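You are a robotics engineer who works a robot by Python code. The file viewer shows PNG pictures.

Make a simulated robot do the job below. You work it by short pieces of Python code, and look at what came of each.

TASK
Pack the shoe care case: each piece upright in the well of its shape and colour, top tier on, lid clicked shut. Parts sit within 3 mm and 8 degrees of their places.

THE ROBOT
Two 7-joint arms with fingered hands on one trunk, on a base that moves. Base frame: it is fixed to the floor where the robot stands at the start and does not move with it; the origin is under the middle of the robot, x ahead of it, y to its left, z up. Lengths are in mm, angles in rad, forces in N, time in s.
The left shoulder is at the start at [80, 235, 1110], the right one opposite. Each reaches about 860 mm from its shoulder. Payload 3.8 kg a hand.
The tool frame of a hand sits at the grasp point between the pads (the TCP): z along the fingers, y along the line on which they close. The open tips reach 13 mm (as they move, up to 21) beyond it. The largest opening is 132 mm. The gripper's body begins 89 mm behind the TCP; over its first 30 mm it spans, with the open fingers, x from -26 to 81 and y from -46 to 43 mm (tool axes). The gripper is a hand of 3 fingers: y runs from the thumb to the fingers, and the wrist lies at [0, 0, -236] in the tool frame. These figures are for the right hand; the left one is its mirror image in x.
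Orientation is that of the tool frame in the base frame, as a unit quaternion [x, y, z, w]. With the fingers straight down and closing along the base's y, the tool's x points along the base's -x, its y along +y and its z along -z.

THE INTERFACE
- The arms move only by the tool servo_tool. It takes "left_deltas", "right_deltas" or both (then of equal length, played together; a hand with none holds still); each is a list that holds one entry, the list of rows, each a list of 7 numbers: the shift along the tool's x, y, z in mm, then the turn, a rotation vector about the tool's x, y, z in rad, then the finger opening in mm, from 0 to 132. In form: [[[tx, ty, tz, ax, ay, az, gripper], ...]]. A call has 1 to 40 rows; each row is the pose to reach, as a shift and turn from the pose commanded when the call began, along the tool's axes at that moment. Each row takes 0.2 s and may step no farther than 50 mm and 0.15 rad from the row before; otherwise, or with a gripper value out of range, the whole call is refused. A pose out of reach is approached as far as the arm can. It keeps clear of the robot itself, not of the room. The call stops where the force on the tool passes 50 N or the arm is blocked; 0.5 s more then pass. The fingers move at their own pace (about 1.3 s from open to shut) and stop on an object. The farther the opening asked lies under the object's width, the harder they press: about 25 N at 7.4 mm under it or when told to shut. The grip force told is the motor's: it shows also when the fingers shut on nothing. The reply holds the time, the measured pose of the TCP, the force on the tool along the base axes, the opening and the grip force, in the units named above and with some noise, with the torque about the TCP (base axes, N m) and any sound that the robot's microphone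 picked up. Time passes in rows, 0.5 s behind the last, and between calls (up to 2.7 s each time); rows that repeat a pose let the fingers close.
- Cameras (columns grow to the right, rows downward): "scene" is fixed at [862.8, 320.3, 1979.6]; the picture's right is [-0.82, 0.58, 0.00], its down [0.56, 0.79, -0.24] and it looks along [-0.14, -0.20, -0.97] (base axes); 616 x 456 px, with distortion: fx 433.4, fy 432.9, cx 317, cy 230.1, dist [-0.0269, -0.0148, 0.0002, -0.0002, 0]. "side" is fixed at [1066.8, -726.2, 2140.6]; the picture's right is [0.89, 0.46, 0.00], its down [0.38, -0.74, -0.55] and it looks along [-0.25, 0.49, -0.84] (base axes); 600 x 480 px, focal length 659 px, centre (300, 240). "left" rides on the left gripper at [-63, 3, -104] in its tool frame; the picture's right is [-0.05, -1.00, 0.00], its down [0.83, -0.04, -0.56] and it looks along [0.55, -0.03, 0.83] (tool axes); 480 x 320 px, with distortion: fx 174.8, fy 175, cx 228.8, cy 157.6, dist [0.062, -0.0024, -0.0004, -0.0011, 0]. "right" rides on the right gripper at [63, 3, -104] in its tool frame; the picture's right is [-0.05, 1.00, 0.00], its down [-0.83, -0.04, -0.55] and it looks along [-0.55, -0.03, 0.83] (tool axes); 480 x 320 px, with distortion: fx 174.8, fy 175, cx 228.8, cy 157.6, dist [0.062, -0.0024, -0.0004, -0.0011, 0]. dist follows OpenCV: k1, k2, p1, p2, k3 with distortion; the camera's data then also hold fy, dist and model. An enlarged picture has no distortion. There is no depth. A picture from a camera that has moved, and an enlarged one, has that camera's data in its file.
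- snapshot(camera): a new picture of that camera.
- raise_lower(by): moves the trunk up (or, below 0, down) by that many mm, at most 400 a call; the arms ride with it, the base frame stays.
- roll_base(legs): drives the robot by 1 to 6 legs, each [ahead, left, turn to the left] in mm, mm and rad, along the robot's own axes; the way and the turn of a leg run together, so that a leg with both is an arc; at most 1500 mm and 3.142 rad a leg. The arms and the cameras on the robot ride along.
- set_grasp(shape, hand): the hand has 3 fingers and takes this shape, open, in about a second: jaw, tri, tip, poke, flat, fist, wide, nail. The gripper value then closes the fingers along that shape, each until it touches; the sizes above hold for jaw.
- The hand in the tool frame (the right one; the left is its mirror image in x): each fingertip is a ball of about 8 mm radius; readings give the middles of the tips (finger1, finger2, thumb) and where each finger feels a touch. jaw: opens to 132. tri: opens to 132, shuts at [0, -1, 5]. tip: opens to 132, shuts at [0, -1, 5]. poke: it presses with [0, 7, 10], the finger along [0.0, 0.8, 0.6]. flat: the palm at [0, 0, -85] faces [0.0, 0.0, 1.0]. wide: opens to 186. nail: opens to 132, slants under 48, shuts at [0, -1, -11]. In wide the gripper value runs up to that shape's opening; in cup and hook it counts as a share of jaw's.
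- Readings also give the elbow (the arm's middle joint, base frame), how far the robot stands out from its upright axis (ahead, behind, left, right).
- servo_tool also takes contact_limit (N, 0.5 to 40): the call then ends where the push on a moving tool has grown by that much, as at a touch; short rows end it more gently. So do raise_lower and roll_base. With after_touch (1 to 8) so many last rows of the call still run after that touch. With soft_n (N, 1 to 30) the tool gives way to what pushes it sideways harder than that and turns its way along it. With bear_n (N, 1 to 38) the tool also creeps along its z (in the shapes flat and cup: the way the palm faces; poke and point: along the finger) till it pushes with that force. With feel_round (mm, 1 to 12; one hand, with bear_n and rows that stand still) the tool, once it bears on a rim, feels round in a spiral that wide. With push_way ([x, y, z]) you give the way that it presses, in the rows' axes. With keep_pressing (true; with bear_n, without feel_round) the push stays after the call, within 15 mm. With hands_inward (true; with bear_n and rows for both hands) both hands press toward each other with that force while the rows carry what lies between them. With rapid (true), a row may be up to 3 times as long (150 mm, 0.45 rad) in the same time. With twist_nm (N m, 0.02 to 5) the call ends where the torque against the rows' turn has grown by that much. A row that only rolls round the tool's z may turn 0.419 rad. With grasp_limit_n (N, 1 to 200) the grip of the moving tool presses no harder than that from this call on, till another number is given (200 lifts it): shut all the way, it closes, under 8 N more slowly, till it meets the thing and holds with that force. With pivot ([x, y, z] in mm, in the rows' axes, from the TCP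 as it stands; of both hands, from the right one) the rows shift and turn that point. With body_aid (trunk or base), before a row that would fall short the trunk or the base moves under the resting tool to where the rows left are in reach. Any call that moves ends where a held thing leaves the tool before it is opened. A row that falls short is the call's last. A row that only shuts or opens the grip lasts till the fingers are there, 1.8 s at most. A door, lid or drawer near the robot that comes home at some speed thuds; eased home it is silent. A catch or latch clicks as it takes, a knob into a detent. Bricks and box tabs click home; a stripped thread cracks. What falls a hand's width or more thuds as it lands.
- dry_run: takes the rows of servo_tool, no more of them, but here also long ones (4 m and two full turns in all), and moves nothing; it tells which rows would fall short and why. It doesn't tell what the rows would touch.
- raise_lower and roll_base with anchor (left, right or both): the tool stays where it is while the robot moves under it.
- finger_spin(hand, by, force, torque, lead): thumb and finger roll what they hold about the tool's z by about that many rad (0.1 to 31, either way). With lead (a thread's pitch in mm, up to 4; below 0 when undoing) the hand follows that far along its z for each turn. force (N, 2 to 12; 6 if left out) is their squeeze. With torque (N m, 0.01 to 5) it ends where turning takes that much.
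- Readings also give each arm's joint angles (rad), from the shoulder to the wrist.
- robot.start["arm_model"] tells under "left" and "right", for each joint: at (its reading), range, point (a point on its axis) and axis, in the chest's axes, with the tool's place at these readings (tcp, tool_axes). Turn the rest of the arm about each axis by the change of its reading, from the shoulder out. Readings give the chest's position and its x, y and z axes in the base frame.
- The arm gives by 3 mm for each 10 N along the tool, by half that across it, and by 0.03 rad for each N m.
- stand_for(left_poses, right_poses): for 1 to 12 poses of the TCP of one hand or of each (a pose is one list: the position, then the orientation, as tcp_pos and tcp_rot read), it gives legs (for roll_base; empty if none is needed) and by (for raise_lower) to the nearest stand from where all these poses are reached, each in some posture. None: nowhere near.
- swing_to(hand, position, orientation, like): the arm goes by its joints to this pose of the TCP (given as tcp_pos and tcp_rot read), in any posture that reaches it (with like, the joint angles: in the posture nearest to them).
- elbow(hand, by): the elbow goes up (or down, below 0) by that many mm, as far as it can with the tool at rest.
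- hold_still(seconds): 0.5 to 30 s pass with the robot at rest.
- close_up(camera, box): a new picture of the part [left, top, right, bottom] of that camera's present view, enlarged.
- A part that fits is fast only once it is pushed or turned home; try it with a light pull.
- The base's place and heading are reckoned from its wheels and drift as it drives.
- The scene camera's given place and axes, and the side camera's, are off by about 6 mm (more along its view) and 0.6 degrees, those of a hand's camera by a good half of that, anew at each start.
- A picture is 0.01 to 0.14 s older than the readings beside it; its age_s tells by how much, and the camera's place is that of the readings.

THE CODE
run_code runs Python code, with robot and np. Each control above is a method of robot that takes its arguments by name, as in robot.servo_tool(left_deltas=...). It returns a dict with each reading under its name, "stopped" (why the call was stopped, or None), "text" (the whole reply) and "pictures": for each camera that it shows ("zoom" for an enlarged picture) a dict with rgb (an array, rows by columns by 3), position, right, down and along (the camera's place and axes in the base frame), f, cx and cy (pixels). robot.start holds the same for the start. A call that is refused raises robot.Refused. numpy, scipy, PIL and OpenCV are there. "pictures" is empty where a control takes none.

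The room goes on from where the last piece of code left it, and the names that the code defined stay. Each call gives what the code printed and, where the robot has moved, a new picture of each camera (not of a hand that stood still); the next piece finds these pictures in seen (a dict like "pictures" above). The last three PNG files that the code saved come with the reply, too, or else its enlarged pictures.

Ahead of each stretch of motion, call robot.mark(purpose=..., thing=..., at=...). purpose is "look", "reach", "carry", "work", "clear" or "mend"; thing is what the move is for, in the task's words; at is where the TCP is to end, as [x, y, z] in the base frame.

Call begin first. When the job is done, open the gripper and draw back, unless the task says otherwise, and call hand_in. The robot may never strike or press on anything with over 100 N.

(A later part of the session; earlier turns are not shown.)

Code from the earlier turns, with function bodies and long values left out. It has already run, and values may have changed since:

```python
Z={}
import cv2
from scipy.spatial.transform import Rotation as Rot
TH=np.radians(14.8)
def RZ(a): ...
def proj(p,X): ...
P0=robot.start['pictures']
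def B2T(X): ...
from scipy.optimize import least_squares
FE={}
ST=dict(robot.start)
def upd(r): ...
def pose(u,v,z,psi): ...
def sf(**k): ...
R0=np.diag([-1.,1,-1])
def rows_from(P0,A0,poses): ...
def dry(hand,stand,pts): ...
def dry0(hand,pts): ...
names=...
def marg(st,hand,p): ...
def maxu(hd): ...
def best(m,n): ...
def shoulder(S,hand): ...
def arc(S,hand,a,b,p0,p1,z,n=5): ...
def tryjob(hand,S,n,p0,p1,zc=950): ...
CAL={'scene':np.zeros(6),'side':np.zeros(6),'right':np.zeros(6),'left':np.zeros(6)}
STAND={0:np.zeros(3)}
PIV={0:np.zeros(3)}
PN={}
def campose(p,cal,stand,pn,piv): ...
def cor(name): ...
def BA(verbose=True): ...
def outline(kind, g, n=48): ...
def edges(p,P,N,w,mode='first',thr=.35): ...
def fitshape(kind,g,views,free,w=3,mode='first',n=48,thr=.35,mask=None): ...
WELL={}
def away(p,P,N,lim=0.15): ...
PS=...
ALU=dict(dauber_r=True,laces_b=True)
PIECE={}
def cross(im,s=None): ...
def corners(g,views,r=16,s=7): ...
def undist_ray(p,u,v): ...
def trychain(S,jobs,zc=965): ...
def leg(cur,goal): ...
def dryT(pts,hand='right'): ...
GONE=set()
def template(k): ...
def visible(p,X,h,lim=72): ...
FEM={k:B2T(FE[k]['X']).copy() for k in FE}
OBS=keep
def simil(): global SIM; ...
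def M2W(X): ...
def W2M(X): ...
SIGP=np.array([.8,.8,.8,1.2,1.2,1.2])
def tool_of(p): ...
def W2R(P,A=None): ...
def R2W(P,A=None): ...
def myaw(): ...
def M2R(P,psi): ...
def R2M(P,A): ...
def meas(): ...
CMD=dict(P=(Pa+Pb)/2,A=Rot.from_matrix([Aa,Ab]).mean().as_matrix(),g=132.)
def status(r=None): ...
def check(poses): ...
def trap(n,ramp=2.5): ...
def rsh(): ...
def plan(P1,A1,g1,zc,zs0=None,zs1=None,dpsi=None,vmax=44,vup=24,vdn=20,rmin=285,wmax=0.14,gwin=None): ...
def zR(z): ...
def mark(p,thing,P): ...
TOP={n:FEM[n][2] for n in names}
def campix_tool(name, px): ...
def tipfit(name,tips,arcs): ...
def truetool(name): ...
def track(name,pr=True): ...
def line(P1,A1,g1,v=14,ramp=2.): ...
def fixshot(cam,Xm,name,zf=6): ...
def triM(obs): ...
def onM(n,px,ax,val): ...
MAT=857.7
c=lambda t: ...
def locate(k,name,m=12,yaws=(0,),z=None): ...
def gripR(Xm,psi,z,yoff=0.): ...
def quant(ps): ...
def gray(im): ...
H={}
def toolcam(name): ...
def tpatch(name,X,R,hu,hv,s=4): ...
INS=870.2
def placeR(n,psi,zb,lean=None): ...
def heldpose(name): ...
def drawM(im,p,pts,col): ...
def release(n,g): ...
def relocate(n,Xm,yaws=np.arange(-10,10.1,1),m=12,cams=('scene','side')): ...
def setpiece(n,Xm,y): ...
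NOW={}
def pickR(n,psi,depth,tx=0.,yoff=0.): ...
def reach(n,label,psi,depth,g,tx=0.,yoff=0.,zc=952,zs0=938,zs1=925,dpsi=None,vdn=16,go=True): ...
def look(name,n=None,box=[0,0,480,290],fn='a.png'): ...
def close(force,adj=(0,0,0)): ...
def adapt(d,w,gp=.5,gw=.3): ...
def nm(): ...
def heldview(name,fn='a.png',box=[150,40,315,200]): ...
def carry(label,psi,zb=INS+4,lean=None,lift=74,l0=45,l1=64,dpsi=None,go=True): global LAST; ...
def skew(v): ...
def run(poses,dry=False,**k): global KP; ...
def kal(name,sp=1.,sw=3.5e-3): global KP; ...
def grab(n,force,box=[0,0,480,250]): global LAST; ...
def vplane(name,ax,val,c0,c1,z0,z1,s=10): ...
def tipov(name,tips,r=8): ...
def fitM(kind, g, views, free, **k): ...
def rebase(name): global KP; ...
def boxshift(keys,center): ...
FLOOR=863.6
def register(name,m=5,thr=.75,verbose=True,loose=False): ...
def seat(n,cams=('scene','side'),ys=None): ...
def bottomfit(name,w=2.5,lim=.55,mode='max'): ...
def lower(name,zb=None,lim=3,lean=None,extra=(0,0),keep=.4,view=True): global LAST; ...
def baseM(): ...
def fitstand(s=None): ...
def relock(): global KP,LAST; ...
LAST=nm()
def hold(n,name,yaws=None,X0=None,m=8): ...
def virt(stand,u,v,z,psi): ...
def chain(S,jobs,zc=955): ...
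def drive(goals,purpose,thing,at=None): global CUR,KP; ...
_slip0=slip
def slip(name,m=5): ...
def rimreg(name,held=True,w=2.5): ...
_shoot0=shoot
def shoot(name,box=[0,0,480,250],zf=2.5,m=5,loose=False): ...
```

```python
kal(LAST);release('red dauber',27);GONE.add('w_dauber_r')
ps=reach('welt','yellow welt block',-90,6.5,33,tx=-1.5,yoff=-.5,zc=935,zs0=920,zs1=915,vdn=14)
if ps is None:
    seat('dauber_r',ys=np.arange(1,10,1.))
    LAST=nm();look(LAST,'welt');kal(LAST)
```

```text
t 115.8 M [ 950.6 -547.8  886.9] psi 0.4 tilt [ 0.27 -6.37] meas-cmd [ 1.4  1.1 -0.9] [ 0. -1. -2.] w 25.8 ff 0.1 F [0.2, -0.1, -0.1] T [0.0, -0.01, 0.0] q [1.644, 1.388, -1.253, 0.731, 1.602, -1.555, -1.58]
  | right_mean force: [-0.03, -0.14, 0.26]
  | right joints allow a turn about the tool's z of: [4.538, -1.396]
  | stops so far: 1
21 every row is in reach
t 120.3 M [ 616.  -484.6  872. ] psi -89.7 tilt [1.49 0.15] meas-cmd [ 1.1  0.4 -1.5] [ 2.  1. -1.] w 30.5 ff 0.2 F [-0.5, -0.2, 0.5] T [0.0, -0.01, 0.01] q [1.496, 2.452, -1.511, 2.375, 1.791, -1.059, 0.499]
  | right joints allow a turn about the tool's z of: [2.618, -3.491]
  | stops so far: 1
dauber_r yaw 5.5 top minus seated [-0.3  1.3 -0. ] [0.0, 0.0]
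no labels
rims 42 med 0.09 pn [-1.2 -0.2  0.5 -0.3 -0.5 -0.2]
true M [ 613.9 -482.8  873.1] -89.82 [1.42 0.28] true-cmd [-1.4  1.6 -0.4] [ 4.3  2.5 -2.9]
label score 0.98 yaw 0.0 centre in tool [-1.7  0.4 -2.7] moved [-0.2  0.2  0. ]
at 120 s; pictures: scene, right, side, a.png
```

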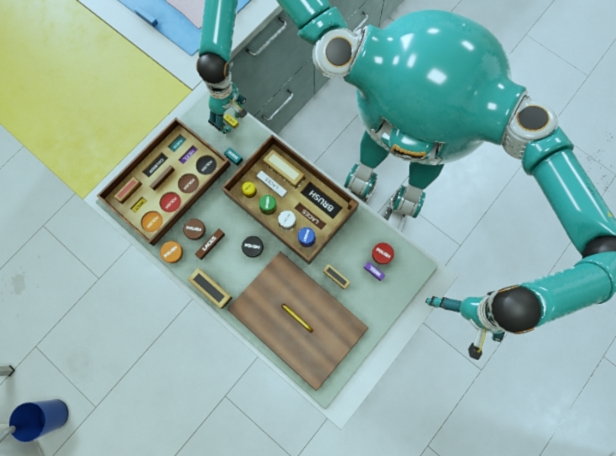

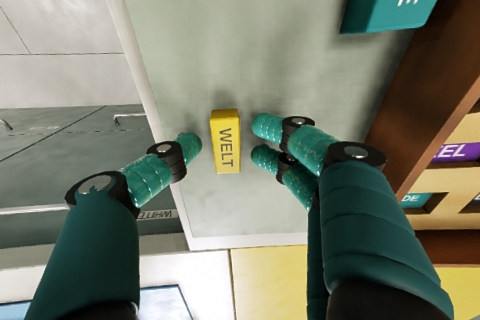

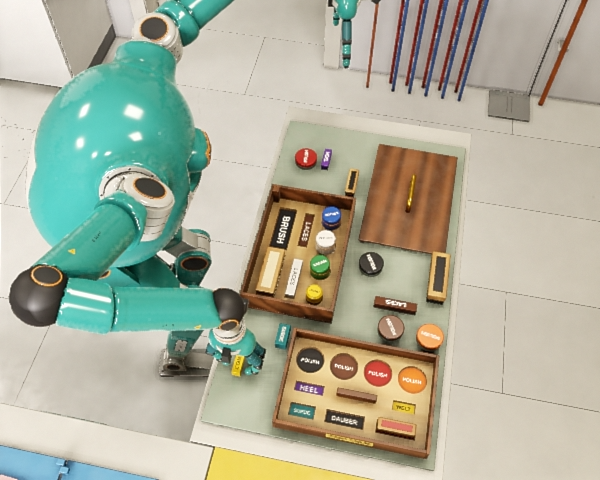

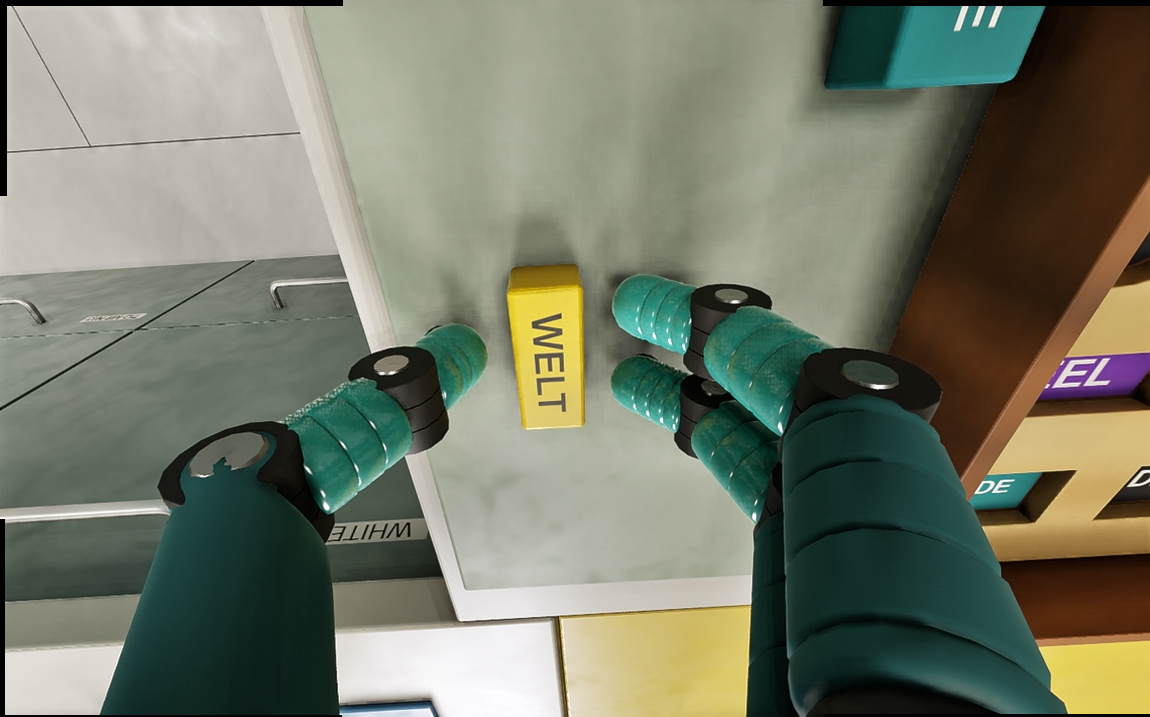

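```python
def close(force,dz=0.):
    P=CMD['P']+[0,0,dz];ps=([(P,CMD['A'],CMD['g'])] if dz else [])+[(P,CMD['A'],0.)]
    r=run(ps,grasp_limit_n=force);print(ST['right_fingertips']);return r
def grab(n,force,dz=0.,box=[0,0,480,250]):
    global LAST
    close(force,dz)
    if ST['right_finger_force']<force*.5: print('not yet holding');return False
    H['ok']=False;LAST=nm();shoot(LAST,box=box,zf=2.5);track(LAST)
    hold(n,LAST,yaws=NOW[n][1]+np.arange(-8,8.1,1),X0=M2W(NOW[n][2]));H['ok']=True;return True
if grab('welt',3.5,dz=1.):
    carry('yellow welt block',0,zb=INS+4,lift=62,l0=50,l1=48)
```

```text
t 121.8 M [ 616.1 -483.8  872.7] psi -89.7 tilt [1.49 0.15] meas-cmd [ 1.5  0.4 -1.7] [2. 1. 0.] w 15.3 ff 3.8 F [0.7, -0.5, 0.1] T [-0.01, -0.01, 0.01] q [1.497, 2.454, -1.508, 2.374, 1.794, -1.065, 0.496]
  | right_touch: [[11.7, 7.4, 5.7], [-11.5, 9.5, 5.1], [-0.1, -9.4, 3.7]]
  | right joints allow a turn about the tool's z of: [2.618, -3.491]
  | stops so far: 1
[[11.7, 15.4, 6.3], [-11.8, 16.3, 5.1], [0.3, -17.2, 3.2]]
no labels
rims 47 med 0.09 pn [-1.5  0.4  0.5 -0.2 -0.5 -0.2]
true M [ 614.3 -483.5  874.2] -89.63 [1.45 0.15] true-cmd [-0.4  0.2 -0.2] [1.3 1.2 1.8]
held welt score 0.98 yaw 2.25 centre in tool [-1.7 -0.  -1.7] moved [-0.3 -0.5 -0. ]
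21 every row is in reach
t 126.3 M [ 957.3 -502.7  889.5] psi -2.0 tilt [0.09 1.49] meas-cmd [ 1.2  1.1 -1.2] [ 1. -3.  0.] w 14.4 ff 3.8 F [-0.3, 0.6, -0.8] T [0.0, 0.03, 0.02] q [1.66, 1.346, -1.234, 0.695, 1.71, -1.578, -1.534]
  | right_touch: [[11.3, 8.8, 4.9], [-12.7, 7.6, 4.3], [0.0, -10.0, 3.8]]
  | right joints allow a turn about the tool's z of: [4.538, -1.396]
  | stops so far: 1
R43 labels 1 / 1 rms 0.3 pn [-0.8  0.7  0.7  0.4  0.1  0.4]
rims 63 med 0.09 pn [-0.9  0.8  0.7  0.1  0.1 -0.3]
true M [ 955.4 -502.8  891.1] -1.83 [0.2  1.47] true-cmd [-0.6  0.5  0.4] [ 1.6 -4.9  2.4]
slip score 0.96 yaw -0.5 shift in tool [-0.26 -0.24 -0.01]
underside minus well [-0.09  0.4 ] z 874.6 yaw -0.36 lean [-0.29 -0.02]
at 126 s; pictures: scene, right, side, a.png
```

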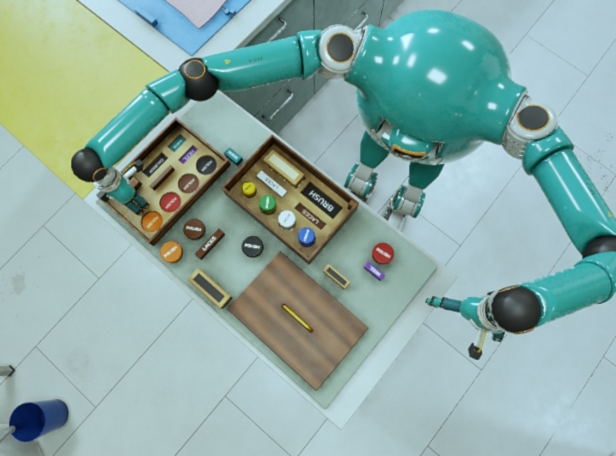

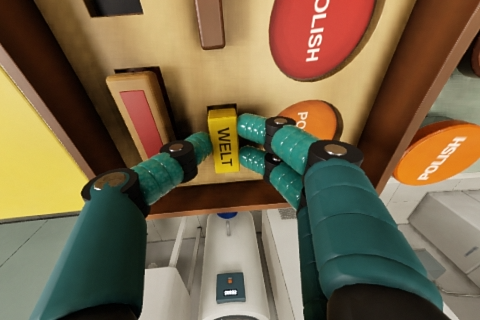

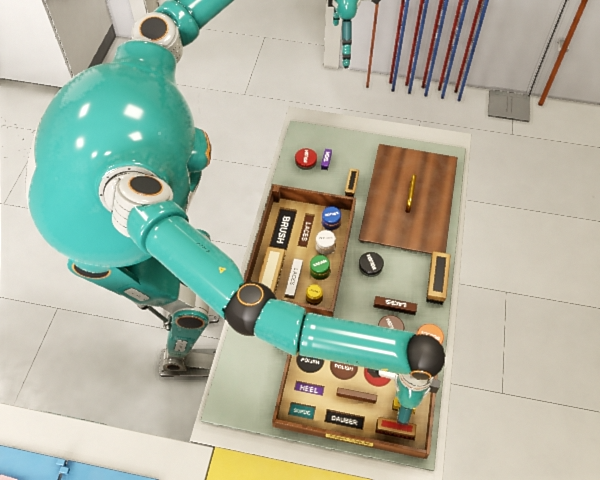

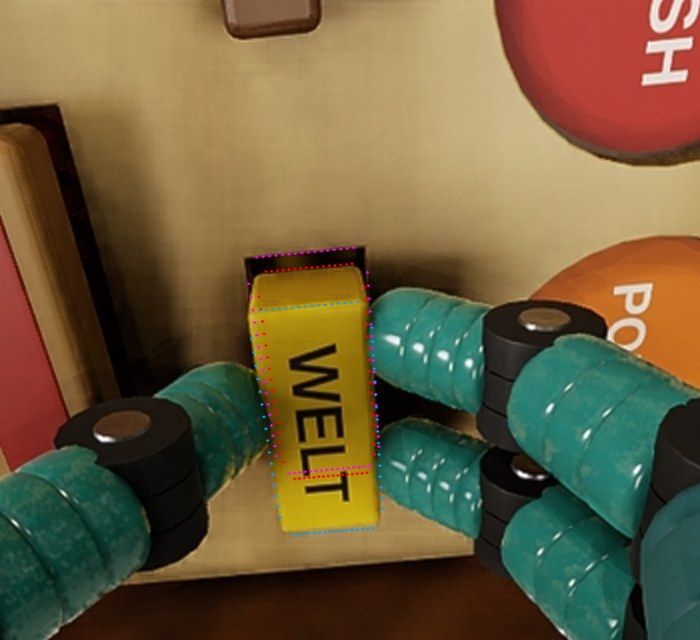

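```python
r=lower(LAST,866.6,lim=2,keep=.6)
```

```text
underside minus well [-0.09  0.4 ] z 874.6 yaw -0.36 lean [-0.29 -0.02]
move [ 0.  -0.2 -7.8] [-0.  0.  0.]
t 127.7 M [ 958.3 -502.2  883.5] psi -2.0 tilt [0.21 1.48] meas-cmd [2.2 1.9 0.5] [ 1. -4. -0.] w 14.9 ff 3.6 F [0.4, 0.0, 0.6] T [-0.05, -0.05, -0.04] q [1.644, 1.335, -1.229, 0.684, 1.71, -1.564, -1.539]
  | right_touch: [[11.3, 7.1, 5.1], [-12.2, 7.9, 4.5], [1.1, -11.6, 6.7]]
  | right joints allow a turn about the tool's z of: [4.538, -1.396]
  | stops so far: 1
no labels
rims 59 med 0.09 pn [-0.3  0.3 -0.  -0.3  0.1 -0.3]
true M [ 956.7 -503.2  883.2] -1.81 [0.29 1.49] true-cmd [0.9 0.5 0.2] [ 2.  -5.6  2.4]
slip score 0.97 yaw 0.0 shift in tool [-0.01 -0.5  -0.01]
underside minus well [1.2  0.01] z 866.7 yaw -0.34 lean [-0.38 -0.04]
at 128 s; pictures: scene, right, side, a.png
```

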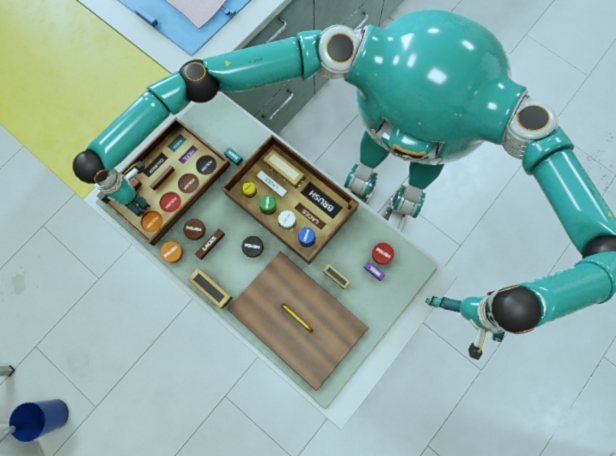

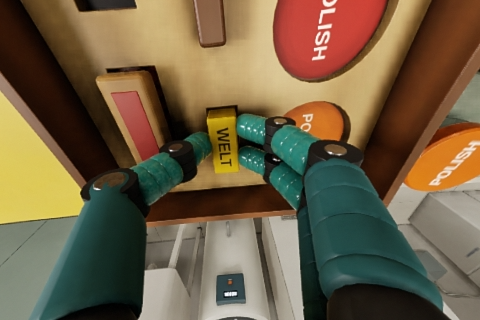

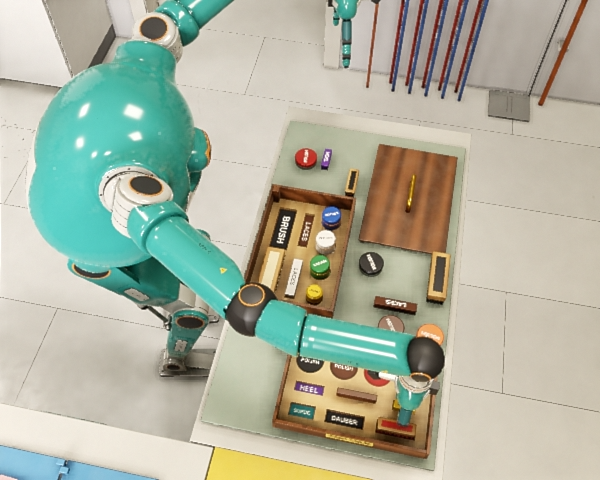

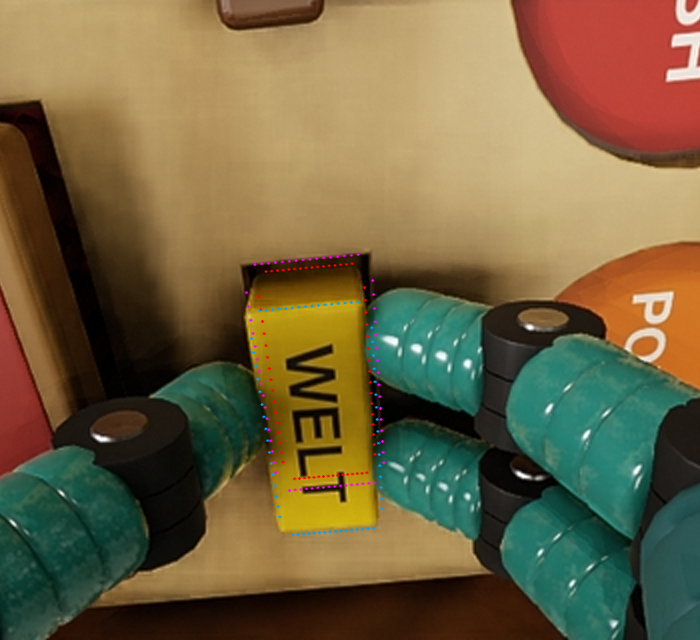

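```python
kal(LAST);release('yellow welt block',22);GONE.add('w_welt')
def sidepic(box):
    p=dict(P0['side']);s=600/(box[2]-box[0]);p.update(f=p['f']*s,cx=(p['cx']+.5-box[0])*s-.5,cy=(p['cy']+.5-box[1])*s-.5,cam='side',stand=0);Z['_s']=p;return cor('_s')
ps_=sidepic([325,70,425,150]);Pw,Aw=truetool('R2');pc=toolcam('R2')
def joint(x0,hpx,spx,x1=None):
    x1=x0 if x1 is None else x1
    f=lambda v:np.r_[(proj(pc,[x0+v[2],v[0],v[1]])-hpx)/4,(proj(ps_,Pw+Aw@[x1-v[2],v[0],v[1]])-(np.array(spx)/2-.25))/2.5]
    r=least_squares(f,[30,-20,10]);return r.x.round(1),r.fun.round(1)
print('tip check',proj(ps_,Pw+Aw@[-12,26,5])*2)
print('finger dip',joint(12,(736,296),(607,772),-12));print('finger pip',joint(12,(878,375),(672,667),-12));print('thumb dip',joint(0,(382,365),(248,660)))
for nme,pts in(('R16',dict(fd=(777,297),fp=(922,384),td=(350,371),tp=(183,468))),('R2',dict(fd=(736,296),fp=(878,375),td=(382,365),tp=(216,453))),('R3',dict(fd=(690,296),fp=(828,369),td=(423,361),tp=(262,446)))):
    out={}
    for k,px in pts.items():
        C,d=campix_tool(nme,px);x={'fd':21,'fp':22.5,'td':10,'tp':11.5}[k];out[k]=(C+d*(x-C[0])/d[0])[1:].round(1).tolist()
    print(nme,Z[nme]['st']['right_width'],out)
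```

```text
t 128.7 M [ 958.2 -502.   883.3] psi -2.0 tilt [0.09 1.49] meas-cmd [1.8 1.9 0.2] [ 1. -2. -0.] w 21.8 ff 0.0 F [0.2, -0.3, 0.2] T [0.0, -0.01, 0.0] q [1.644, 1.335, -1.23, 0.684, 1.71, -1.564, -1.539]
  | right_mean force: [0.1, 0.14, 0.81]
  | right_touch: [-, -, [1.3, -22.9, 14.1]]
  | right joints allow a turn about the tool's z of: [4.538, -1.396]
  | stops so far: 1
tip check [539.11631623 798.01530761]
finger dip (array([ 39.4, -16.3,   9.2]), array([-0.3, -0.3,  0.4, -0.3]))
finger pip (array([ 48.6, -48. ,   9.4]), array([ 0. ,  0.2, -0.1,  0.3]))
thumb dip (array([-35.7, -16.9,   8.6]), array([-0.4,  0.7,  0.4,  0.8]))
R16 53.5 {'fd': [46.8, -17.9], 'fp': [51.3, -52.0], 'td': [-41.0, -20.1], 'tp': [-55.2, -50.1]}
R2 35.0 {'fd': [39.6, -16.6], 'fp': [47.3, -49.5], 'td': [-34.5, -18.3], 'tp': [-51.9, -46.9]}
R3 14.3 {'fd': [30.7, -15.4], 'fp': [41.6, -47.4], 'td': [-25.8, -17.4], 'tp': [-45.0, -45.7]}
at 129 s; pictures: scene, right, side
```

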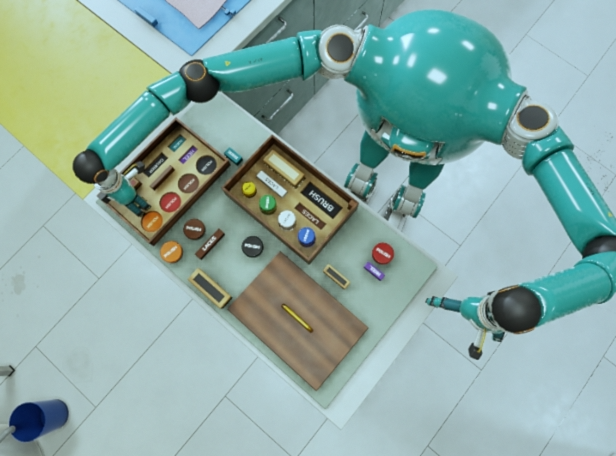

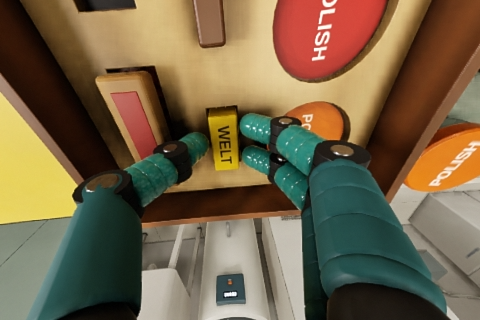

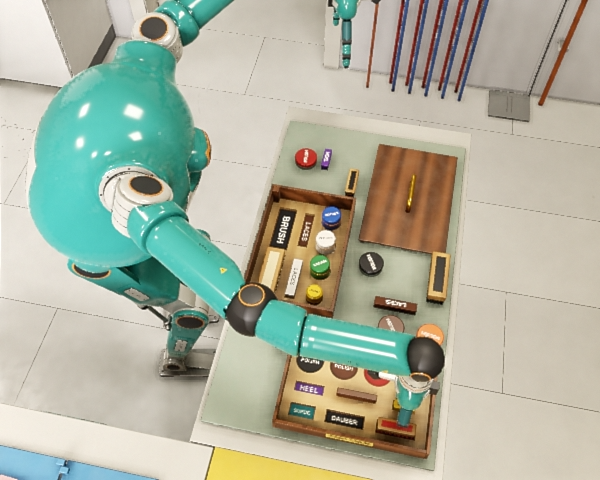

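```python
_o=[14.3,35,53.5,80]
def fingers(g):
    I=lambda v:np.interp(g,_o,v) if g>=14.3 else v[0]+(g-14.3)*(v[1]-v[0])/20.7
    f=[(I([15.4,26,35.2,48.4]),5),(I([30.6,39.4,46.7,57]),I([-15,-16.3,-17.5,-18.5])),(I([43,48.6,52.6,58]),I([-46,-48,-50.5,-51.5])),(28,-97)]
    t=[(I([-16.2,-26.6,-36,-49.2]),4),(I([-27,-35.7,-42.2,-52]),I([-16,-16.9,-18.8,-20])),(I([-46,-53,-56.5,-62]),I([-44,-45,-48,-50])),(-30,-97)]
    P=[];R=[];L=[]
    for lab,x,c in(('f1',12,f),('f2',-12,f),('th',0,t)):
        for i,(r0,r1) in enumerate(((7.8,9),(9,9.8),(10.2,11))):
            for s in np.linspace(0,1,13):
                P.append([x,c[i][0]+(c[i+1][0]-c[i][0])*s,c[i][1]+(c[i+1][1]-c[i][1])*s]);R.append(r0+(r1-r0)*s);L.append(lab)
        P.append([x,c[0][0]+np.sign(c[0][0])*3.5,11.5]);R.append(2.5);L.append(lab+'nail')
    return np.array(P),np.array(R),L
def obst(n,c=None,yaw=None,z0=None):
    kind,a,b=PS[n.split('_')[0]]
    if c is None: g=WELL[n];c=g[:2];z0=FLOOR;a,b=(a,b) if g[4]>=g[5] else (b,a);yaw=g[3]
    elif n not in ALU: a,b=b,a
    return (n,kind,np.array([c[0],c[1],z0+(TOP[n]-MAT)/2]),np.array([a,b,(TOP[n]-MAT)/2]),yaw or 0.)
def walls(nme,c,hu,hv,top,yaw):
    out=[]
    for lab,d,h in(('far',[hu-3,0],[3,hv]),('near',[3-hu,0],[3,hv]),('left',[0,hv-3],[hu,3]),('right',[0,3-hv],[hu,3])):
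        out.append((nme+' '+lab,'r',np.array([c[0],c[1],(top+MAT)/2])+RZ(yaw)@[*d,0],np.array([*h,(top-MAT)/2]),yaw))
    out.append((nme+' insert','r',np.array([c[0],c[1],(INS+MAT)/2]),np.array([hu-3,hv-3,(INS-MAT)/2]),yaw));return out
FIX=walls('case',(684.3,-198.8),100,150,915.3,.0013)+walls('tier',(862.2,-494),150,100,899.5,.004)+[('mat','r',np.array([800,-200,MAT-5]),np.array([300,500,5.]),0),('handle','r',np.array([862,-503.8,884]),np.array([40,6,14.]),.004)]
def world(skip=()):
    return FIX+[obst(n) if 'w_'+n in GONE else obst(n,NOW[n][0],np.radians(NOW[n][1])+PIECE[n][3],MAT) for n in names if n not in skip]
def clear(Pm,Am,g,obs,k=3):
    P,R,L=fingers(g);X=np.array(Pm)+[0,0,1.3]+P@Am.T;out=[]
    for nme,kind,c,h,yaw in obs:
        Y=(X-c)@RZ(yaw)
        q=np.abs(Y)-h if kind=='r' else np.c_[np.hypot(Y[:,0],Y[:,1])-h[0],np.abs(Y[:,2])-h[2]]
        d=np.linalg.norm(np.maximum(q,0),axis=1)+np.minimum(q.max(1),0)-R;i=d.argmin();out.append((round(float(d[i]),1),nme,L[i]))
    return sorted(out)[:k]
def AM_(psi,lean=(0,0,0),tx=0): return Rot.from_rotvec(np.radians(lean)).as_matrix()@RZ(np.radians(psi))@R0@Rot.from_rotvec([np.radians(tx),0,0]).as_matrix()
ob=world(['suede']);sd=[obst('suede',NOW['suede'][0],0,MAT)]
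for psi,ln,g in((90,8,22),(70,6,22),(55,5,22),(55,5,30),(45,4,30),(45,5,36)):
    A=AM_(psi,(0,-ln,0));th=fingers(g)[0][80];o=[]
    for v in(-442,-413.6): Pm=np.array([689.2,v,874.5-1.3])-A@th;o.append(clear(Pm,A,g,ob,2))
    print(psi,ln,g,th,o,clear(np.array([689.2,-442,873.2])-A@th,A,g,sd,1),[c for c in [clear(np.array([689.2,-450,873.2])-A@th+[0,14,0],A,g,sd,1)]])
print('grip',clear([689.4,-380,877],AM_(90,tx=-1.5),36,ob,4))
for ln in(0,5,7): 
    A=AM_(0,(-ln,0,0),-1.5);print('put',ln,[clear(np.array([762.2+2,-552.5,866])+Rot.from_rotvec([-np.radians(ln),0,0]).apply([0,0,19.5]),A,g,world(['suede']),3) for g in(19,26)])
```

```text
90 8 22 [  0.         -20.06859903   4.        ] [[(0.9, 'mat', 'f1nail'), (3.4, 'tier near', 'th')], [(0.9, 'mat', 'f1nail'), (3.3, 'tier near', 'th')]] [(5.8, 'suede', 'th')] [[(-0.2, 'suede', 'th')]]
70 6 22 [  0.         -20.06859903   4.        ] [[(2.2, 'mat', 'f1nail'), (3.1, 'tier near', 'th')], [(2.2, 'mat', 'f1nail'), (3.0, 'tier near', 'th')]] [(6.1, 'suede', 'th')] [[(0.1, 'suede', 'th')]]
55 5 22 [  0.         -20.06859903   4.        ] [[(3.2, 'mat', 'f1nail'), (4.1, 'tier near', 'th')], [(3.2, 'mat', 'f1nail'), (4.0, 'tier near', 'th')]] [(5.7, 'suede', 'f2')] [[(0.1, 'suede', 'th')]]
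55 5 30 [  0.         -24.08792271   4.        ] [[(2.6, 'mat', 'f1nail'), (4.9, 'tier near', 'th')], [(2.6, 'mat', 'f1nail'), (4.8, 'tier near', 'th')]] [(6.1, 'suede', 'th')] [[(0.1, 'suede', 'th')]]
45 4 30 [  0.         -24.08792271   4.        ] [[(3.7, 'mat', 'f1nail'), (5.9, 'tier near', 'th')], [(-2.2, 'case right', 'f2'), (3.7, 'mat', 'f1nail')]] [(5.4, 'suede', 'f2')] [[(0.1, 'suede', 'th')]]
45 5 36 [  0.         -27.10810811   4.        ] [[(2.6, 'mat', 'f1nail'), (7.1, 'tier near', 'th')], [(-5.5, 'case right', 'f2'), (2.6, 'mat', 'f1nail')]] [(6.1, 'suede', 'th')] [[(0.1, 'suede', 'th')]]
grip [(5.4, 'tier left', 'th'), (5.8, 'mat', 'thnail'), (6.5, 'tier near', 'th'), (9.7, 'case right', 'f2')]
put 0 [[(-2.0, 'tier right', 'th'), (2.0, 'tier insert', 'thnail'), (14.5, 'mat', 'thnail')], [(-4.4, 'tier right', 'th'), (1.9, 'tier insert', 'thnail'), (14.4, 'mat', 'thnail')]]
put 5 [[(1.2, 'tier insert', 'f1nail'), (2.0, 'tier right', 'th'), (13.7, 'mat', 'f1nail')], [(-0.5, 'tier right', 'th'), (1.0, 'tier insert', 'f1nail'), (13.5, 'mat', 'f1nail')]]
put 7 [[(0.5, 'tier insert', 'f1nail'), (3.5, 'tier right', 'th'), (13.0, 'mat', 'f1nail')], [(0.1, 'tier insert', 'f1nail'), (1.1, 'tier right', 'th'), (12.6, 'mat', 'f1nail')]]
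at 129 s; pictures: none, as the robot has not moved
```

```python
def MA2R(Pm,Am): return W2R(M2W(Pm),RZ(myaw())@Am)
def trueM(name):
    P,A=truetool(name);return W2M(P),RZ(-myaw())@A
Am=AM_(58,(0,-5,0));g=34.;th=fingers(g)[0][80]
Pa_=np.array([689.3,-442,873.4])-Am@th;Pb_=Pa_+[0,28.2,0]
print(Pa_.round(1),clear(Pa_,Am,g,world()),clear(Pb_,Am,g,world(['suede'])))
P,A=MA2R(Pa_,Am);ps=quant(plan(P,A,g,zR(932),zs0=zR(918),zs1=zR(920),vdn=13));t=run(ps,dry=True);print(len(ps),t)
if t=='every row is in reach':
    mark('reach','suede block',P);run(ps);seat('welt')
    LAST=nm();look(LAST,'suede');kal(LAST);Pm,Amm=trueM(LAST);print('thumb',(Pm+Amm@th).round(1),clear(Pm,Amm,g,world()))
```

```text
[ 666.9 -428.2  875.5] [(2.4, 'mat', 'f1nail'), (5.0, 'tier near', 'th'), (6.1, 'suede', 'th')] [(2.4, 'mat', 'f1nail'), (4.9, 'tier near', 'th'), (6.3, 'case right', 'f2')]
18 every row is in reach
t 132.6 M [ 667.9 -428.   874.2] psi 58.3 tilt [4.95 0.28] meas-cmd [ 0.9  0.4 -1.3] [4. 2. 4.] w 33.3 ff 0.1 F [0.2, -0.2, 0.6] T [0.02, 0.0, -0.02] q [1.522, 2.244, -1.389, 2.37, 1.709, -1.1, -1.812]
  | right joints allow a turn about the tool's z of: [4.712, -1.047]
  | stops so far: 1
welt yaw 89.0 top minus seated [0.8 0.1 0.1] [0.0, 0.0]
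R45 labels 2 / 2 rms 0.22 pn [-1.3  0.4  0.2  0.1  0.1  0.1]
rims 65 med 0.09 pn [-1.2  0.7 -0.1  0.  -0.1 -0.4]
true M [ 667.2 -428.1  875.4] 58.29 [4.87 0.22] true-cmd [ 0.3  0.2 -0. ] [3.  3.  3.6]
label score 0.98 yaw 0.0 centre in tool [-32.1  -6.6  -2.4] moved [ 0.1 -0.   0. ]
thumb [ 689.7 -441.8  873.3] [(2.5, 'mat', 'f1nail'), (4.5, 'tier near', 'th'), (5.9, 'suede', 'th')]
at 133 s; pictures: scene, right, side, a.png
```

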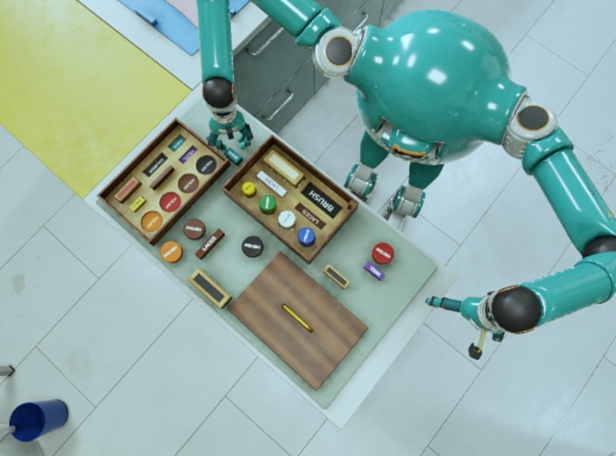

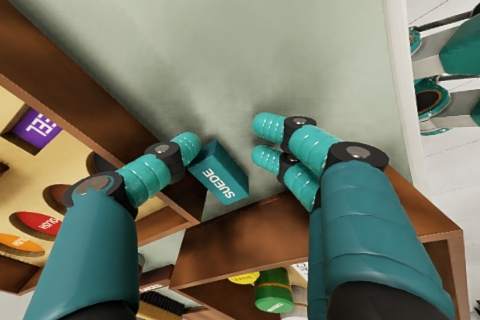

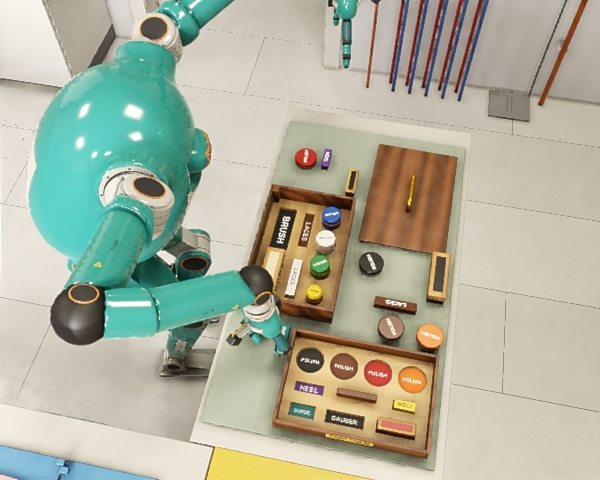

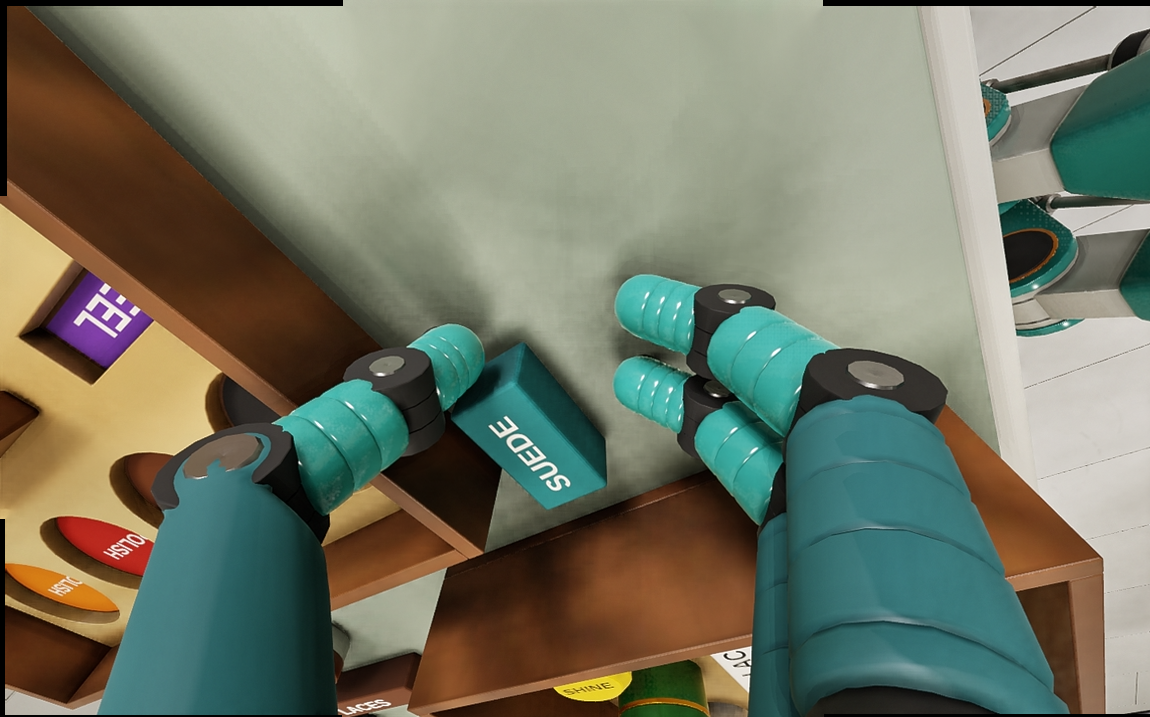

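```python
Ru=M2R([0,0,0],0)[1]@[-1,0,0];Rv=M2R([0,0,0],0)[1]@[0,1,0];GONE.add('suede')
P=CMD['P']+Rv*28+Ru*-.2;mark('work','suede block',P);r=run(line(P,CMD['A'],CMD['g'],v=6,ramp=1.),contact_limit=4)
LAST=nm();look(LAST);kal(LAST)
X,sc,y=locate('suede',LAST,10,np.arange(-20,20.1,2),M2W(FEM['suede']+[0,22,0]));X,sc,y=locate('suede',LAST,2,y+np.arange(-2,2.1,.5),X);print(sc,y,W2M(X).round(1))
setpiece('suede',W2M(X),y)
```

```text
t 134.3 M [ 667.9 -401.5  873.7] psi 58.3 tilt [4.95 0.28] meas-cmd [ 1.4 -1.  -1.9] [4. 2. 4.] w 33.5 ff 0.1 F [-0.4, -0.2, 0.1] T [0.05, -0.03, -0.01] q [1.522, 2.18, -1.34, 2.414, 1.681, -1.131, -1.689]
  | right joints allow a turn about the tool's z of: [4.712, -1.222]
  | stops so far: 1
R46 labels 4 / 4 rms 0.41 pn [-0.1  0.8  0.3  0.4  0.1 -0.2]
rims 59 med 0.1 pn [-0.2  0.8  0.2  0.8  0.3 -0.6]
true M [ 666.7 -400.4  875. ] 58.3 [4.94 0.28] true-cmd [-0.  -0.3 -0.5] [3.8 1.7 3.3]
0.9834458827972412 -1.5 [ 689.8 -381.1  879.8]
at 134 s; pictures: scene, right, side, a.png
```

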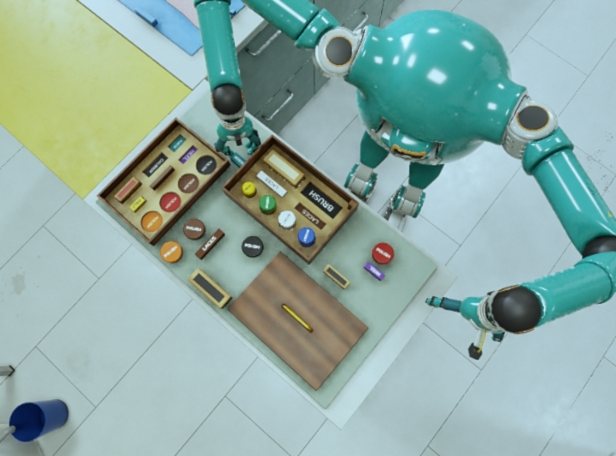

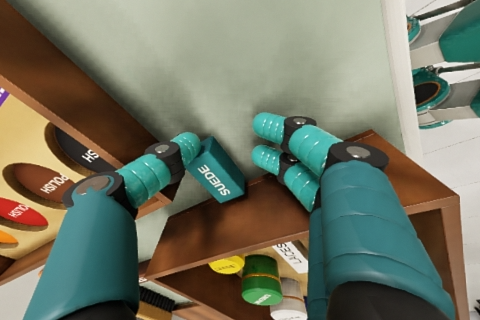

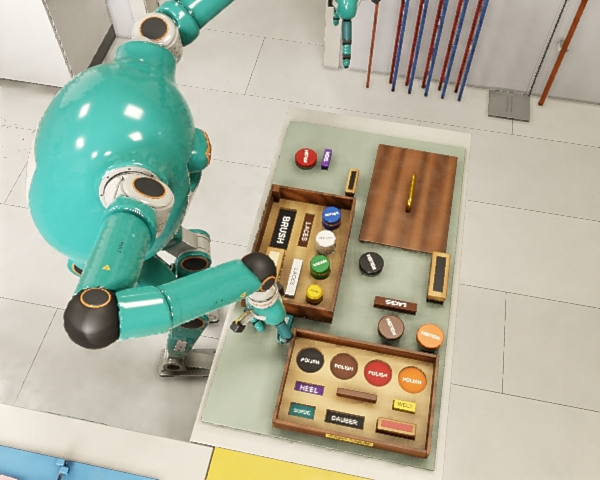

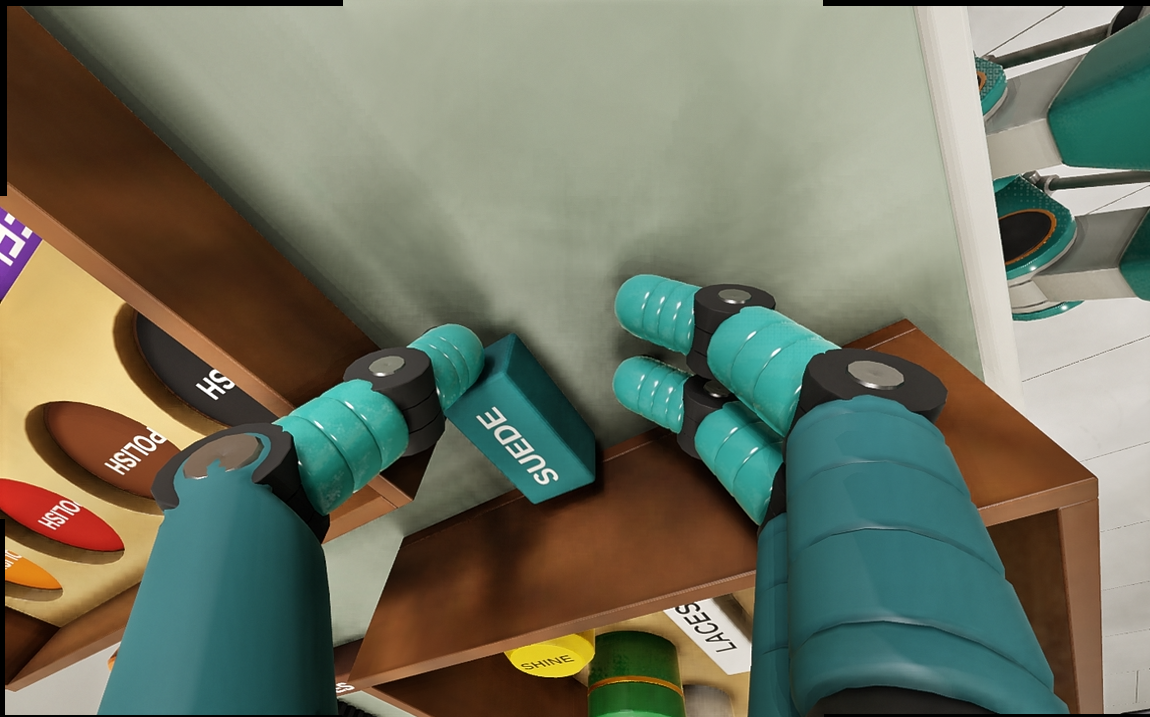

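```python
def pathclear(ps,obs):
    out=[];prev=(CMD['P'],CMD['A'],CMD['g'])
    for i,(P,A,g) in enumerate(ps):
        for s in(.5,1):
            Pq=prev[0]+(P-prev[0])*s;Aq=prev[1]@Rot.from_rotvec(Rot.from_matrix(prev[1].T@A).as_rotvec()*s).as_matrix()
            Pw,Aw=R2W(Pq,Aq);gg=g if g>0 else ST['right_width']
            out.append((*clear(W2M(Pw),RZ(-myaw())@Aw,gg,obs,1)[0],i))
        prev=(P,A,g)
    best={}
    for o in sorted(out): best.setdefault(o[1],o)
    return sorted(best.values())[:4]
GONE.discard('w_suede')
P,A=pickR('suede',90,7.,tx=-1.5,yoff=-.5);P=P+Rv*1.6-[0,0,.3]
ps=quant(plan(P,A,38.,zR(918),zs0=zR(902),zs1=zR(906),vdn=12,vup=18));ps=[(p[0]-Rv*2*(i<2),p[1],p[2]) for i,p in enumerate(ps)]
print(len(ps),check(ps),pathclear(ps,world()),run(ps,dry=True))
```

```text
13 0.9106467593222984 [(2.1, 'suede', 'th', 0), (4.9, 'tier left', 'th', 12), (8.5, 'tier near', 'thnail', 5), (12.2, 'case right', 'f2', 2)] every row is in reach
at 134 s; pictures: scene, side
```

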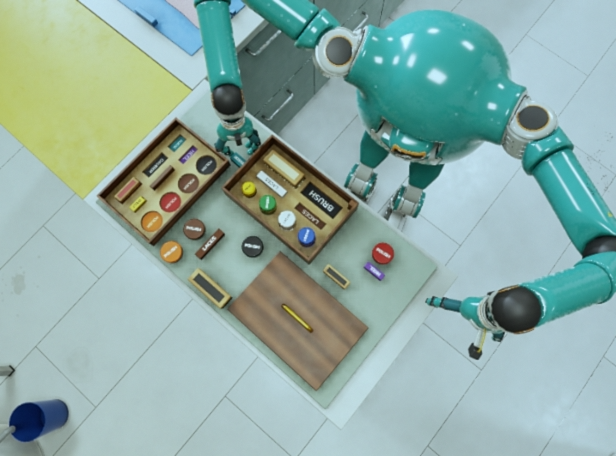

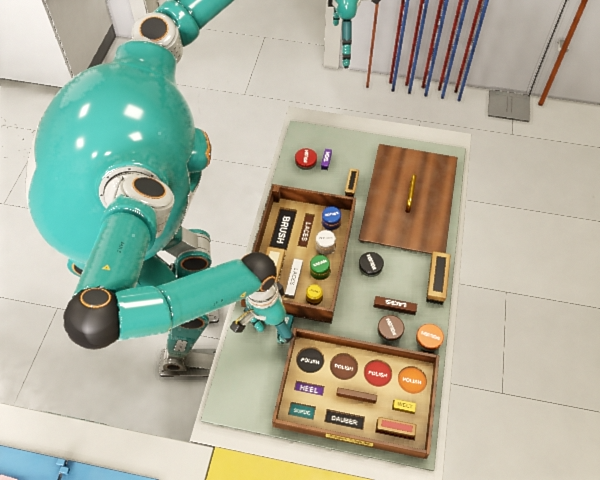

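```python
mark('reach','suede block',P);run(ps)
LAST=nm();look(LAST,'suede');kal(LAST);Pm,Amm=trueM(LAST);print(clear(Pm,Amm,38,world()))
```

```text
t 137.2 M [ 690.4 -380.2  876.9] psi 88.6 tilt [-1.63  0.06] meas-cmd [ 1.  -0.5 -0.3] [-0.  2.  0.] w 36.9 ff 0.1 F [0.1, 0.0, 0.2] T [-0.02, -0.01, 0.01] q [1.552, 2.0, -1.29, 2.265, 1.778, -1.29, -2.215]
  | right joints allow a turn about the tool's z of: [5.236, -0.698]
  | stops so far: 1
R47 labels 3 / 3 rms 0.11 pn [-0.4  0.4 -0.1  0.   0.   0.2]
rims 39 med 0.1 pn [-0.4  0.3 -0.1 -0.1 -0.   0.3]
true M [ 689.3 -379.1  877.2] 88.64 [-1.63  0.04] true-cmd [-0.3  0.3  0.1] [-0.4  2.2  1.3]
label score 0.97 yaw -1.5 centre in tool [ 1.7 -0.4 -2.6] moved [-0.2  0.3  0. ]
[(5.3, 'tier left', 'th'), (5.9, 'mat', 'thnail'), (6.7, 'tier near', 'th')]
at 137 s; pictures: scene, right, side, a.png
```

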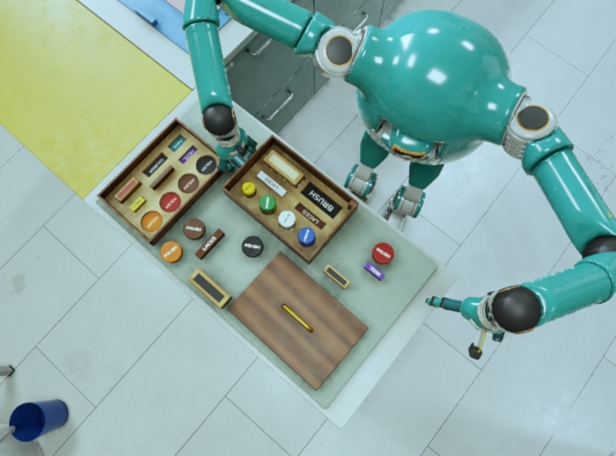

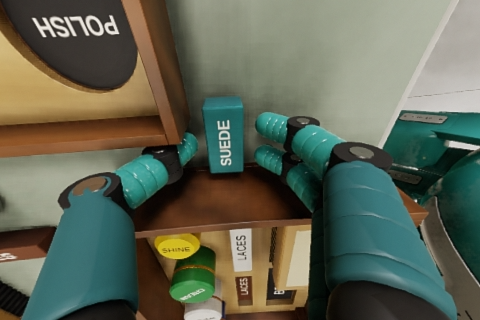

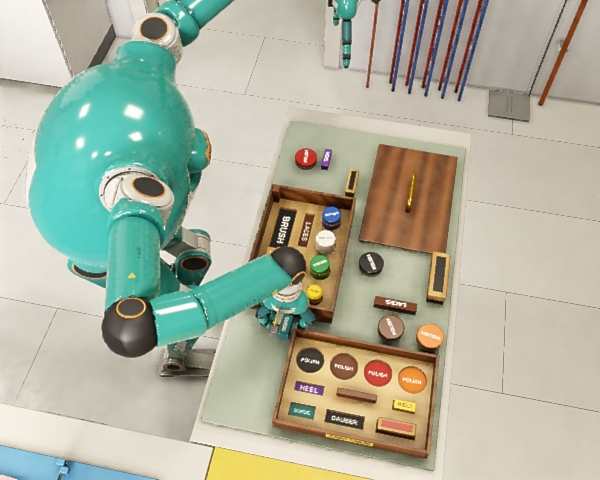

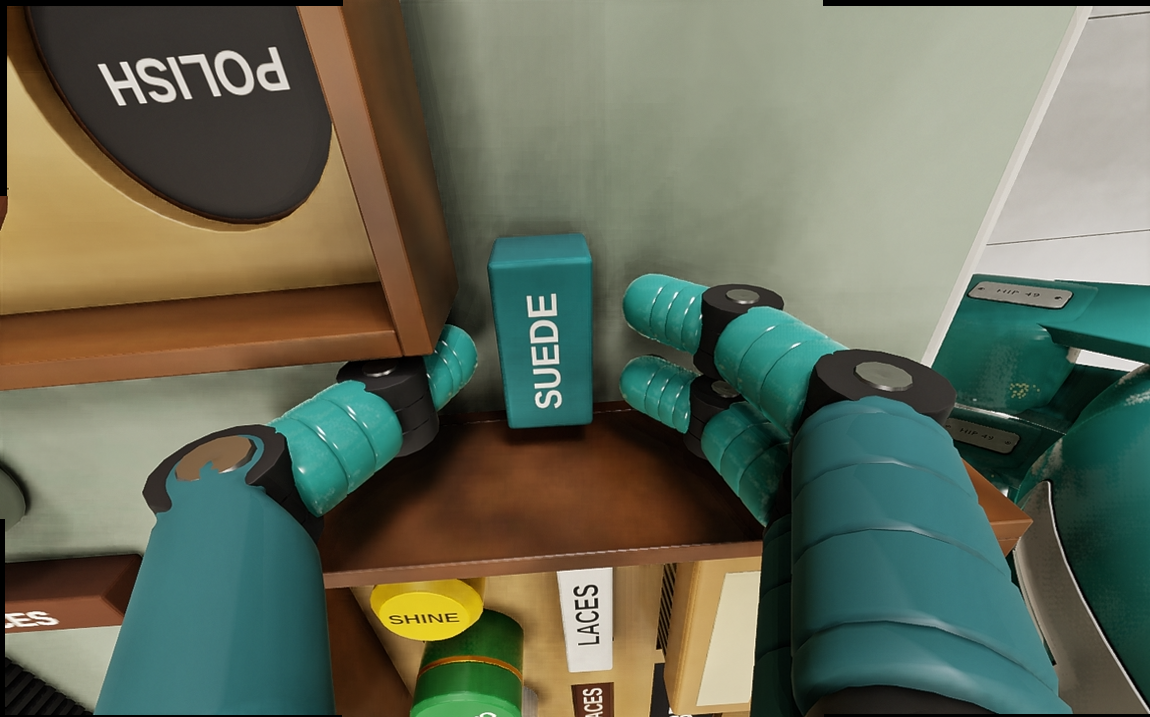

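```python
def carry(label,psi,zb=INS+4,lean=None,lift=74,l0=45,l1=64,dpsi=None,go=True,rmin=285):
    global LAST
    n=H['n'];P,A=placeR(n,psi,zb,lean);zt=CMD['P'][2]
    ps=plan(P,A,0.,zt+lift,zs0=zt+l0,zs1=zt+l1,vdn=15,dpsi=dpsi,rmin=rmin);t=run(ps,dry=True) if len(ps)<=40 else 'too long';pc=pathclear(ps,world([n]));print(len(ps),t,pc)
    if t!='every row is in reach' or not go or pc[0][0]<1: return ps
    mark('carry',label,placeR(n,psi,FLOOR,lean)[0]);r=run(ps)
    LAST=nm();shoot(LAST,box=[0,0,480,290],zf=2.5);track(LAST);s=slip(LAST)
    if s[0]>.85:
        H['c']=H['c']+s[2];H['lab']=H['lab']+s[2];H['Rp']=H['Rp']@RZ(np.radians(s[1]));H['Rt']=H['Rt']@RZ(np.radians(s[1]))
    heldpose(LAST);heldview(LAST)
if grab('suede',4):
    ps=carry('suede block',0,zb=INS+5.5,lean=(-7,0,0),lift=64,l0=52,l1=50)
```

```text
t 138.6 M [ 690.4 -380.3  877. ] psi 88.6 tilt [-1.56 -0.03] meas-cmd [ 1.2 -0.6 -0.2] [-1.  1.  0.] w 19.8 ff 4.4 F [0.0, 0.4, -0.5] T [-0.01, -0.01, -0.04] q [1.552, 2.002, -1.29, 2.265, 1.777, -1.29, -2.215]
  | right_mean force: [0.02, 0.15, 0.34]
  | right_touch: [[11.5, 11.0, 4.9], [-12.2, 11.9, 5.0], [-0.4, -13.4, 4.0]]
  | right joints allow a turn about the tool's z of: [5.236, -0.698]
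  | stops so far: 1
[[12.2, 17.9, 6.2], [-12.2, 17.9, 6.4], [0.7, -19.5, 3.9]]
R48 labels 1 / 1 rms 0.11 pn [-0.3  0.4 -0.2  0.1  0.1  0.1]
rims 21 med 0.09 pn [-0.4  0.4 -0.1  0.1  0.1  0.1]
true M [ 689.4 -379.2  877.4] 88.59 [-1.58  0.05] true-cmd [-0.1  0.2  0.2] [-0.   1.3  0.5]
held suede score 0.98 yaw -1.0 centre in tool [ 1.4 -0.2 -2.4] moved [ 0.2 23.5  0. ]
21 every row is in reach [(5.3, 'tier left', 'th', 0), (7.6, 'tier right', 'th', 20), (10.8, 'case right', 'f2', 2), (28.0, 'tier near', 'f1nail', 12)]
t 143.3 M [ 764.4 -550.1  895.4] psi -0.4 tilt [ 0.13 -5.32] meas-cmd [ 0.8 -0.2  0.2] [ 2. -2. -3.] w 20.5 ff 3.9 F [1.0, -0.1, -0.3] T [-0.01, -0.01, 0.01] q [1.443, 2.066, -1.309, 1.77, 1.813, -1.316, -1.222]
  | right_touch: [[11.5, 11.0, 4.6], [-12.9, 10.9, 4.8], [-0.9, -12.4, 4.1]]
  | right joints allow a turn about the tool's z of: [4.189, -1.745]
  | stops so far: 1
R49 labels 5 / 5 rms 0.67 pn [-0.3 -0.1  0.1  0.8  0.1 -0.1]
rims 114 med 0.09 pn [-0.2 -0.1  0.1  0.5 -0.2  0.5]
true M [ 763.2 -549.3  895. ] -0.31 [ 0.24 -5.33] true-cmd [-0.6  0.4 -0.3] [ 2.3 -3.4 -0.6]
slip score 0.97 yaw 0.0 shift in tool [-0.   -0.25 -0.01]
underside minus well [-0.41  0.27] z 875.4 yaw -0.06 lean [-0.22  6.9 ]
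at 143 s; pictures: scene, right, side, a.png
```

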